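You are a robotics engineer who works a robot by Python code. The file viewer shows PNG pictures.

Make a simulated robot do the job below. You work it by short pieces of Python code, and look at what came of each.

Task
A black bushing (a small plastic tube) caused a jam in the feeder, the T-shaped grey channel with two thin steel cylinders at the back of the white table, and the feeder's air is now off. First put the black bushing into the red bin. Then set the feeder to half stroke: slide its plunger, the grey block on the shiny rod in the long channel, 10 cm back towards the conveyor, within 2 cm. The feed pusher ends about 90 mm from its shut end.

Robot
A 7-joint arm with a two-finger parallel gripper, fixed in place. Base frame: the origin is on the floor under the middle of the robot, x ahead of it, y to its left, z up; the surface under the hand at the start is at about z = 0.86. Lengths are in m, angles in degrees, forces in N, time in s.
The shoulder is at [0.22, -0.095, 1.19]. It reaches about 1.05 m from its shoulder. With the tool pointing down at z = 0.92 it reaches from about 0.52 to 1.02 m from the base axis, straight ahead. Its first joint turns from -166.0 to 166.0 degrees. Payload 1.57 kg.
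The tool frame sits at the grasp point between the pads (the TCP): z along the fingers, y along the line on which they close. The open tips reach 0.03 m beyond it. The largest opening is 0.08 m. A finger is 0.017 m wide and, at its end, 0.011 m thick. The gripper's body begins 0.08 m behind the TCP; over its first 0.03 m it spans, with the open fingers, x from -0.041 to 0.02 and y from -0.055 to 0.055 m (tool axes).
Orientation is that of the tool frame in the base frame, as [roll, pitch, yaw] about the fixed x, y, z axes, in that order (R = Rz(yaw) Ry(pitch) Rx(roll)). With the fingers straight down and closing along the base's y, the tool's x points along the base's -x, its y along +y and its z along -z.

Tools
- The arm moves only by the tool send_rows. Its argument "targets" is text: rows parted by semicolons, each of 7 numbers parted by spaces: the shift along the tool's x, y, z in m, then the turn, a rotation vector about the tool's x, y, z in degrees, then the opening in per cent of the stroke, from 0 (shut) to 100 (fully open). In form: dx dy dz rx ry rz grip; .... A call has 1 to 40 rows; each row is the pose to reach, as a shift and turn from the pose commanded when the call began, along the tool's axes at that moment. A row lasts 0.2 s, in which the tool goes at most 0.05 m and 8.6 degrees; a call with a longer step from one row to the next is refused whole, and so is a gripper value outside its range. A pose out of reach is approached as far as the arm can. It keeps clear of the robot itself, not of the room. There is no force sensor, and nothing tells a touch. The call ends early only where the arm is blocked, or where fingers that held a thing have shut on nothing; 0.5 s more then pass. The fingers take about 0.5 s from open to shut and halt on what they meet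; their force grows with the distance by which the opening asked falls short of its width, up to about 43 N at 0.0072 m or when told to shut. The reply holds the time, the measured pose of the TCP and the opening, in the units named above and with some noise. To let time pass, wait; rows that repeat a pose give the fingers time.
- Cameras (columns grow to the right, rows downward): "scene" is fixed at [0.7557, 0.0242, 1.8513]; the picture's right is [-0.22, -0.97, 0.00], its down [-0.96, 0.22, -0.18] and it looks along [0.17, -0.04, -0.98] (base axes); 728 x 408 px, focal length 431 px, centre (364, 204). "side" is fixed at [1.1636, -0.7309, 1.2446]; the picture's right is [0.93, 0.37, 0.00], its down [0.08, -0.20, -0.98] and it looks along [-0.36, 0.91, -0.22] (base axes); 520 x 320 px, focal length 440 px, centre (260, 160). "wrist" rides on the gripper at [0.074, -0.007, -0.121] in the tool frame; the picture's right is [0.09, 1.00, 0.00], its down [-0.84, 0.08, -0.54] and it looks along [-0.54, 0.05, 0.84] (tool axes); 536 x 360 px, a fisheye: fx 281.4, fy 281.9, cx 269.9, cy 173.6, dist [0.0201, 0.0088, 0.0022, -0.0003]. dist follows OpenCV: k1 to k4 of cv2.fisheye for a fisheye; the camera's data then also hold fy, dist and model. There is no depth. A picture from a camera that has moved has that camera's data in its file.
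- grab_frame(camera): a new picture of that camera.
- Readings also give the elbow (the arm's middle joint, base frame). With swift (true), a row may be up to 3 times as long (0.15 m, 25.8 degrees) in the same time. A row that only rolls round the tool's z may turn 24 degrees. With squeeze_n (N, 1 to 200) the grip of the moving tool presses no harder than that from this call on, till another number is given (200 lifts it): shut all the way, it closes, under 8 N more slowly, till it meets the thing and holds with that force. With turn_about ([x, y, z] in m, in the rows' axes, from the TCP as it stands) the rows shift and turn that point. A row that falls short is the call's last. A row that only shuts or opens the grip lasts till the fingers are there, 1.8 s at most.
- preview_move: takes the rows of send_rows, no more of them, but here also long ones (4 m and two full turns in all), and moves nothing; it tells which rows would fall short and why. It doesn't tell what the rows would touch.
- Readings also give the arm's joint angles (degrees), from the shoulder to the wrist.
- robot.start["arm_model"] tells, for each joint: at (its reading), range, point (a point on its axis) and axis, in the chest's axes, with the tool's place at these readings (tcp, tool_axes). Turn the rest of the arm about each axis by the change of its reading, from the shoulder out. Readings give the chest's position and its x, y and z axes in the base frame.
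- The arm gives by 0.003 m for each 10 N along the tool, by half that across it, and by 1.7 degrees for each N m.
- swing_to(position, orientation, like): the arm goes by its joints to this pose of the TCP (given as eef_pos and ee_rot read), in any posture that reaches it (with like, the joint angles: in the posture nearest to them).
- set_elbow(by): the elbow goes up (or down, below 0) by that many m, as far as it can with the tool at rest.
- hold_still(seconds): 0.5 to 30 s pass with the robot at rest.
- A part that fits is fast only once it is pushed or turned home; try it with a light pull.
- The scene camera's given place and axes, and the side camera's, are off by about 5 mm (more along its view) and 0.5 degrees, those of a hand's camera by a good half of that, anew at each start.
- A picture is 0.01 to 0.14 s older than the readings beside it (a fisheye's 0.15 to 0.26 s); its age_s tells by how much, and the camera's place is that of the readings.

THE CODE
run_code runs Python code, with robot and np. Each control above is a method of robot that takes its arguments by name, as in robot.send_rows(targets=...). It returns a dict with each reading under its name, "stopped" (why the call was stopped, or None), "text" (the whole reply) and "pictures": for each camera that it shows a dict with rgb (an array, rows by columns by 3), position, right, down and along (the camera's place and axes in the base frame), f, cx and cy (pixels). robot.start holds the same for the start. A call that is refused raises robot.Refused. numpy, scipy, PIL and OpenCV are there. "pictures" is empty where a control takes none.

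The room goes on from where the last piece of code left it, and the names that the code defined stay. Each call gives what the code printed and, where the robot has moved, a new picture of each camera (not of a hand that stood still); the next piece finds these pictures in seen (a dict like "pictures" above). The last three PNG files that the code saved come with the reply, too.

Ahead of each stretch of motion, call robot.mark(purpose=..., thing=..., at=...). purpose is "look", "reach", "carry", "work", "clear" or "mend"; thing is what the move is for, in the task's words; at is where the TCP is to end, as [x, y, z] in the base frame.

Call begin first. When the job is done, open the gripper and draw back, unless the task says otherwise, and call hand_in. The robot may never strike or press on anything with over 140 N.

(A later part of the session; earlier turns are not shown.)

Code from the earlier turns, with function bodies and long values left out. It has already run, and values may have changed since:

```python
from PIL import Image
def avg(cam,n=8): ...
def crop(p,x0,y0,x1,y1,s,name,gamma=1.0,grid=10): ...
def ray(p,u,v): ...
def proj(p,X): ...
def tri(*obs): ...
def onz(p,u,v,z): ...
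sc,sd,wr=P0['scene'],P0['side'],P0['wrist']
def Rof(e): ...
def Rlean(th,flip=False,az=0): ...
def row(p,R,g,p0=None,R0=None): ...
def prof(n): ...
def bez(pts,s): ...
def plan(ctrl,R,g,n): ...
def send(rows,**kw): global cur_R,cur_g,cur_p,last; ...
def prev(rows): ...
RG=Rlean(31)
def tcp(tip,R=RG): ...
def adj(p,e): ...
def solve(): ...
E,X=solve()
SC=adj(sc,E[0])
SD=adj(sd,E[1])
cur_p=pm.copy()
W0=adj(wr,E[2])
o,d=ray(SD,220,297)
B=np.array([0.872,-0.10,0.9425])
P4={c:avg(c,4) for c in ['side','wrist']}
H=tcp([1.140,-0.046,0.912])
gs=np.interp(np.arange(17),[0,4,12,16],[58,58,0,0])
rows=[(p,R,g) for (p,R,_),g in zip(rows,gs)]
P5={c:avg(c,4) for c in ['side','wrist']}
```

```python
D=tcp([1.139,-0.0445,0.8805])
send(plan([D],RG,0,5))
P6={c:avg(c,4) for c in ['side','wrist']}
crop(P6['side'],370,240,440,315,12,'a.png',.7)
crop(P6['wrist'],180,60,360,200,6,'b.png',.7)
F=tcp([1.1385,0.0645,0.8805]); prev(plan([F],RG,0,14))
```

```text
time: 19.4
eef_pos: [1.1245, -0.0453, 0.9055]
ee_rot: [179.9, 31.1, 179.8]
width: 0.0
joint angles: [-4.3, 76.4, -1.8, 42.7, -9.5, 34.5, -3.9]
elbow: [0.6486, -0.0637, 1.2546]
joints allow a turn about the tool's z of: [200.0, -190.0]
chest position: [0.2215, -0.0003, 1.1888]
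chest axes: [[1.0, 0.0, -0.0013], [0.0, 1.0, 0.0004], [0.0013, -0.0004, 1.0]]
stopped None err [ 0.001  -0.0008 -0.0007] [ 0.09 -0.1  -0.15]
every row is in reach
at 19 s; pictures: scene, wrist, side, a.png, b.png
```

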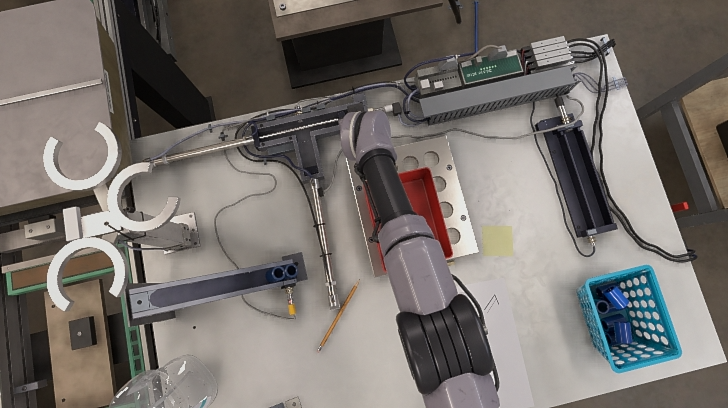

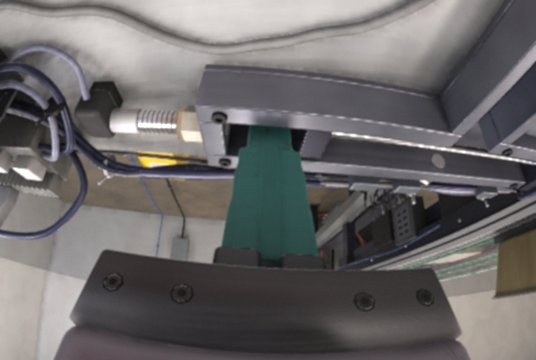

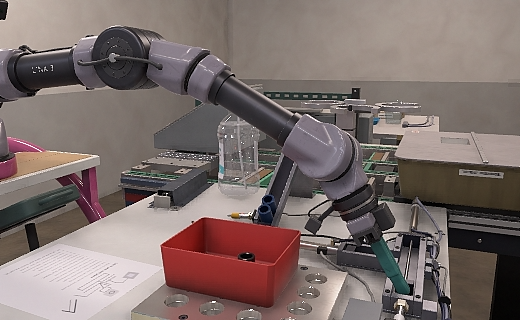

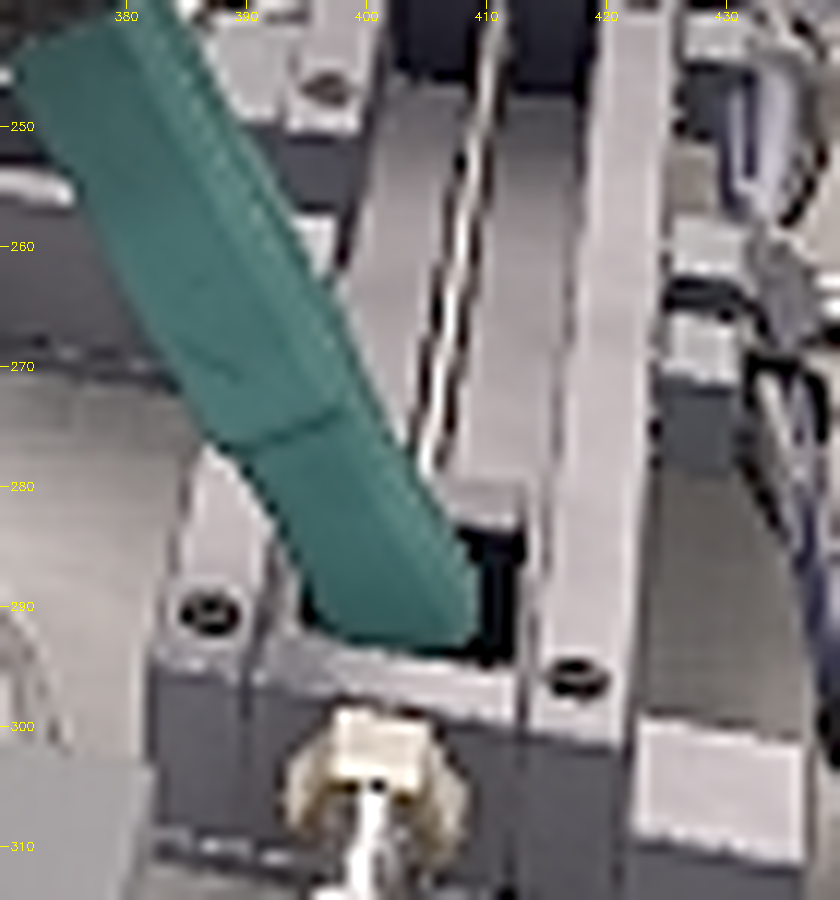

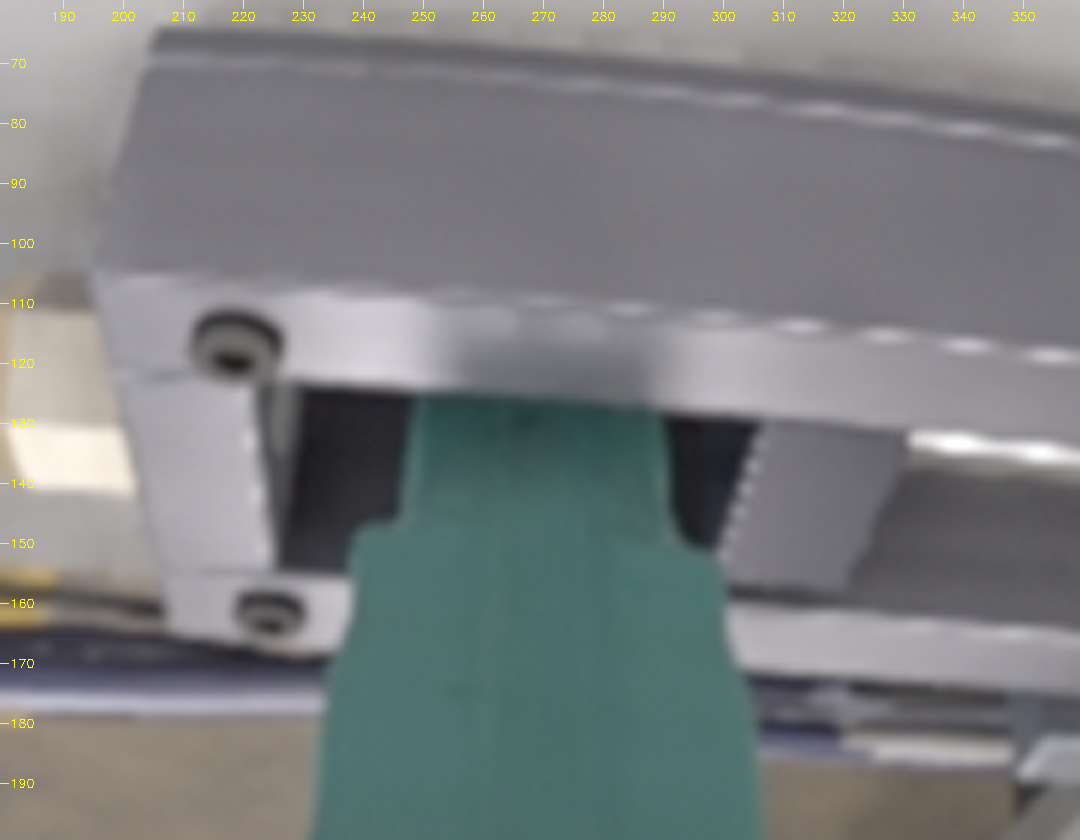

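```python
robot.mark(purpose='work',thing='plunger',at=[float(v) for v in F])
send(plan([F],RG,0,15))
P7={c:avg(c,4) for c in ['side','wrist']}
crop(P7['side'],360,215,450,315,9,'a.png',.7)
crop(P7['wrist'],50,40,500,220,3,'b.png',.7,grid=20)
```

```text
time: 22.8
eef_pos: [1.1245, 0.0618, 0.9062]
ee_rot: [-179.6, 31.1, 179.9]
width: 0.0
joint angles: [-13.5, 80.5, -7.4, 34.2, -11.4, 40.9, 4.4]
elbow: [0.6411, 0.0023, 1.2226]
joints allow a turn about the tool's z of: [190.0, -190.0]
chest position: [0.2215, -0.0001, 1.1889]
chest axes: [[1.0, 0.0002, -0.0012], [-0.0002, 1.0, 0.0003], [0.0012, -0.0003, 1.0]]
stopped None err [ 0.0015 -0.0027 -0.    ] [-0.34 -0.1  -0.31]
at 23 s; pictures: scene, wrist, side, a.png, b.png
```

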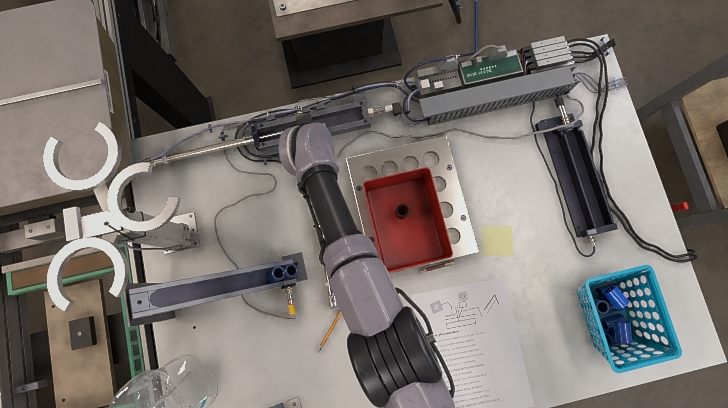

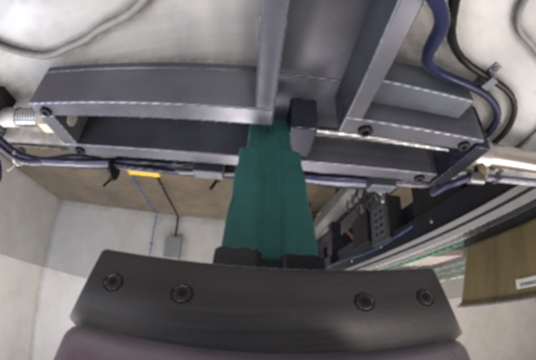

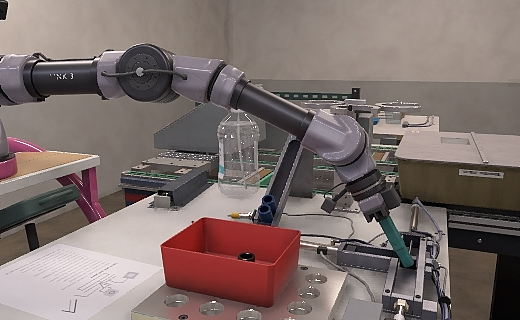

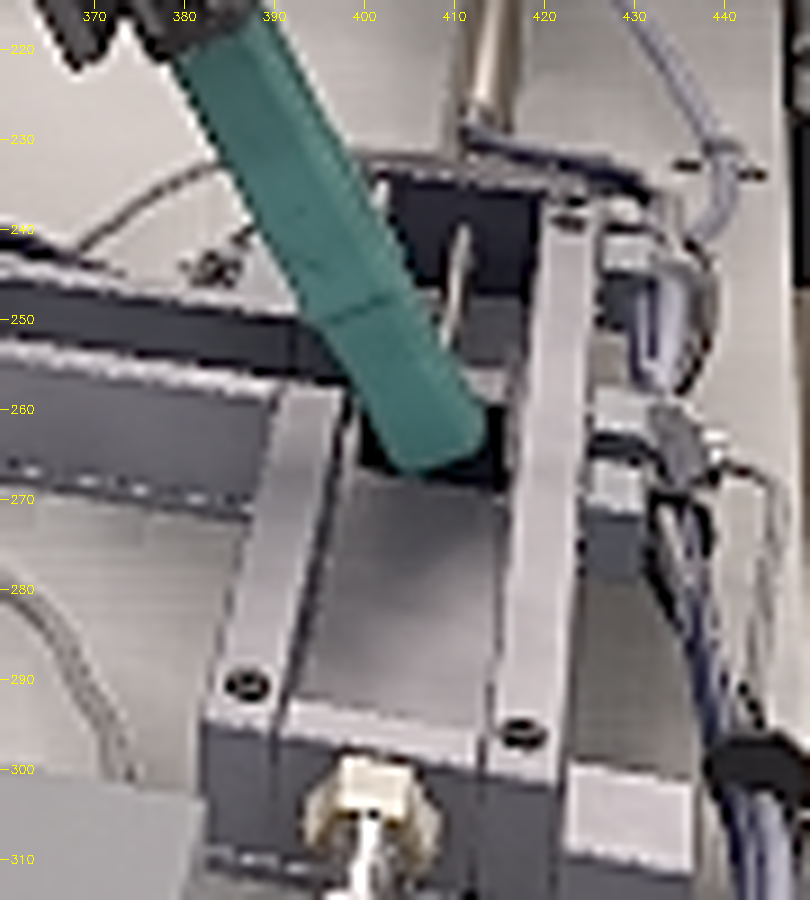

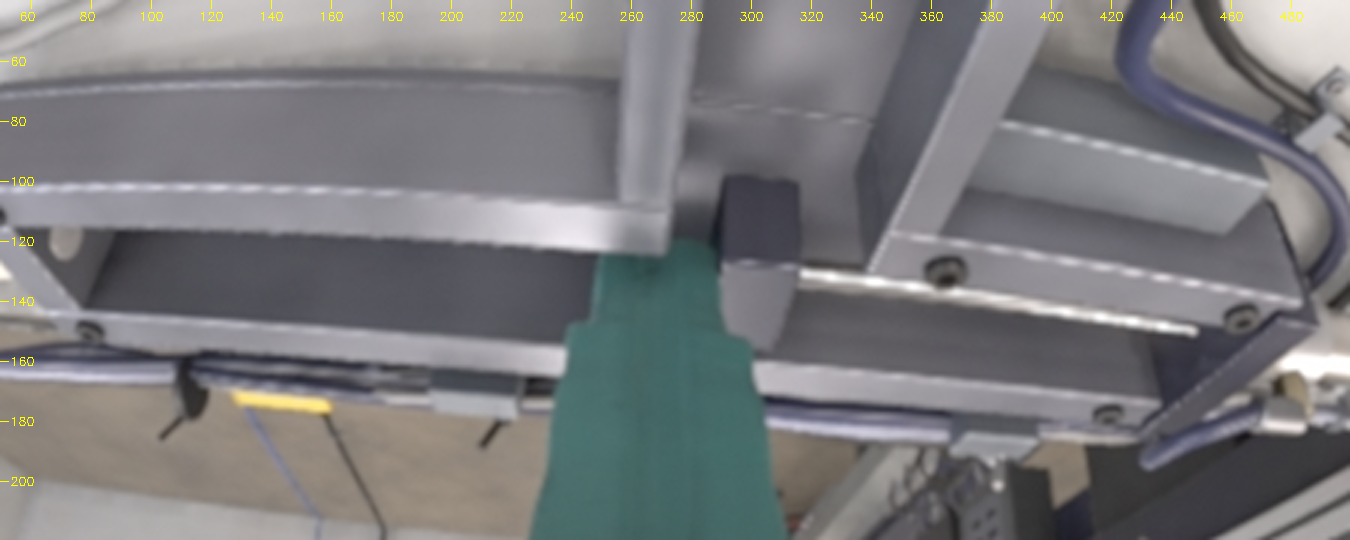

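```python
W7=adj(P7['wrist'],E[2]); print('plunger face/back',onz(W7,290,126.5,.888),onz(W7,316.5,129,.888))
Q=np.array([1.0,0.05,1.08])
rows=plan([F+[0,-0.012,.06],F+[-.02,-0.012,.14],Q],RG,100,11)
gs=np.interp(np.arange(11),[0,3,10],[0,0,100]); rows=[(p,R,g) for (p,R,_),g in zip(rows,gs)]
robot.mark(purpose='clear',thing='plunger',at=[float(v) for v in Q])
send(rows)
P8={c:avg(c,6) for c in ['side','wrist','scene']}
crop(P8['scene'],245,90,380,190,9,'a.png',.6)
d=np.abs(P8['scene']['rgb']-sc['rgb']); Image.fromarray(np.clip(d*3,0,255).astype(np.uint8)).save('b.png')
```

```text
plunger face/back [1.123  0.0748 0.888 ] [1.1228 0.0886 0.888 ]
time: 25.6
eef_pos: [0.9999, 0.05, 1.0783]
ee_rot: [-180.0, 30.9, -179.9]
width: 0.0799
joint angles: [-17.1, 46.2, -8.0, 79.3, -9.5, 28.4, 7.7]
elbow: [0.5483, 0.0001, 1.4644]
joints allow a turn about the tool's z of: [220.0, -210.0]
chest position: [0.2214, 0.0, 1.1889]
chest axes: [[1.0, 0.0, -0.0012], [0.0, 1.0, 0.0002], [0.0012, -0.0002, 1.0]]
stopped None err [-0.0001  0.     -0.0017] [-0.   0.1  0.1]
at 26 s; pictures: scene, wrist, side, a.png, b.png
```

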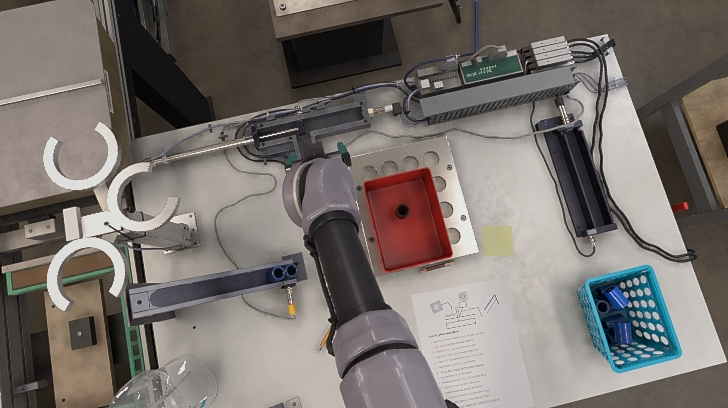

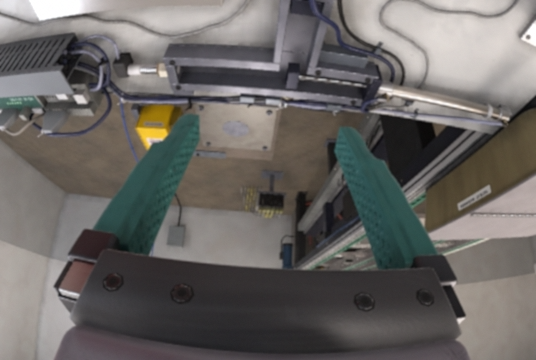

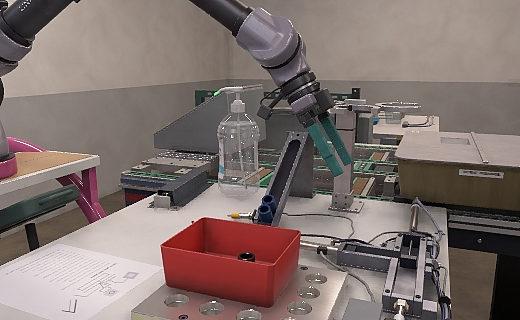

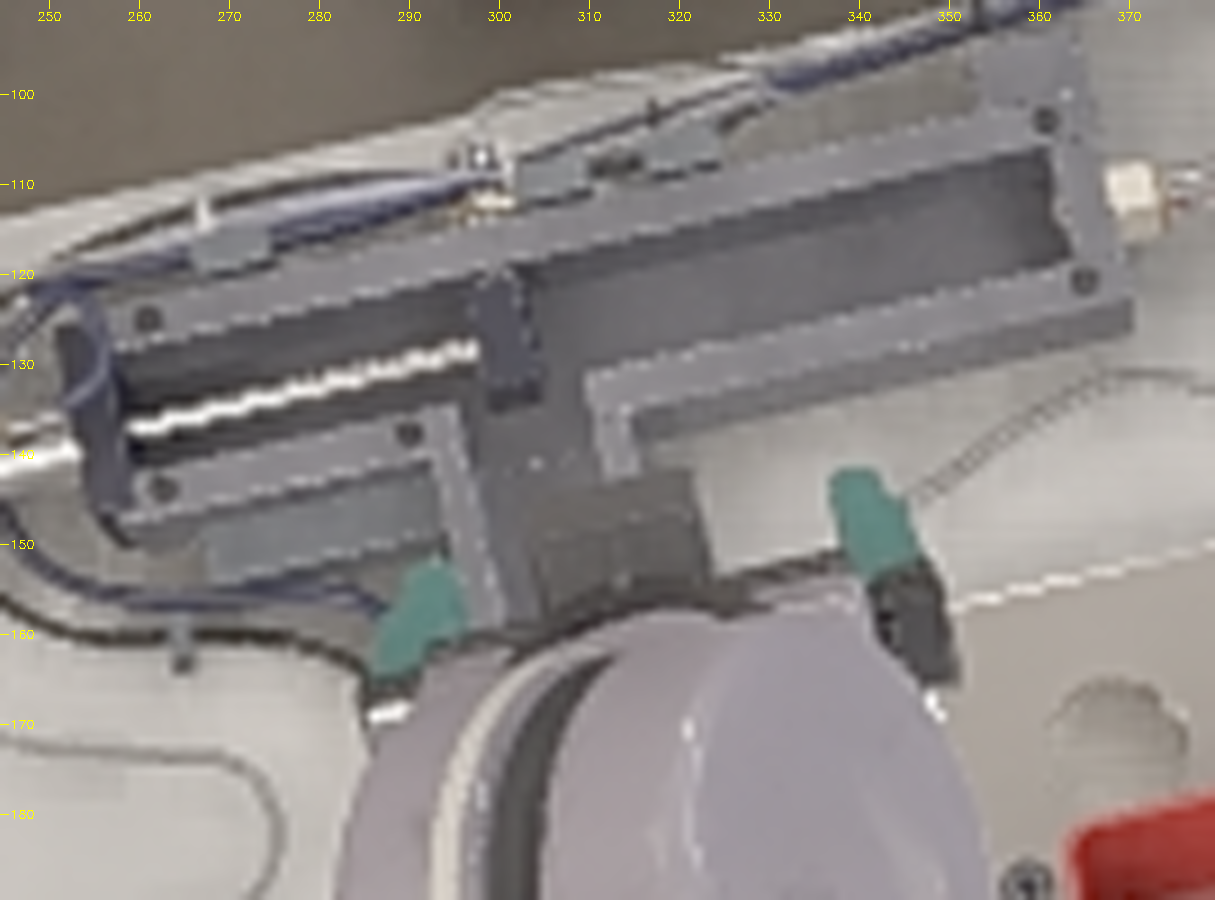

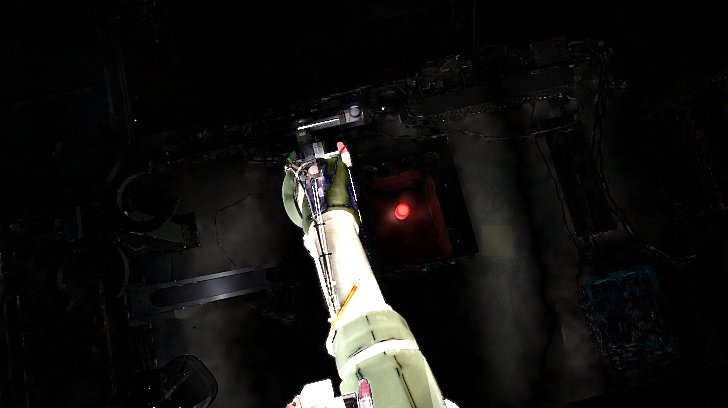

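```python
a=onz(SC,338.6,118.9,.88);b=onz(SC,297.6,128.2,.88);c=onz(SC,259,137,.88)
print('travel',b[1]-a[1],'rod left',c[1]-b[1])
```

```text
travel 0.0994 rod left 0.09280000000000001
at 26 s; pictures: none, as the robot has not moved
```

Request:
hand_in()

```text
Handed in.
```

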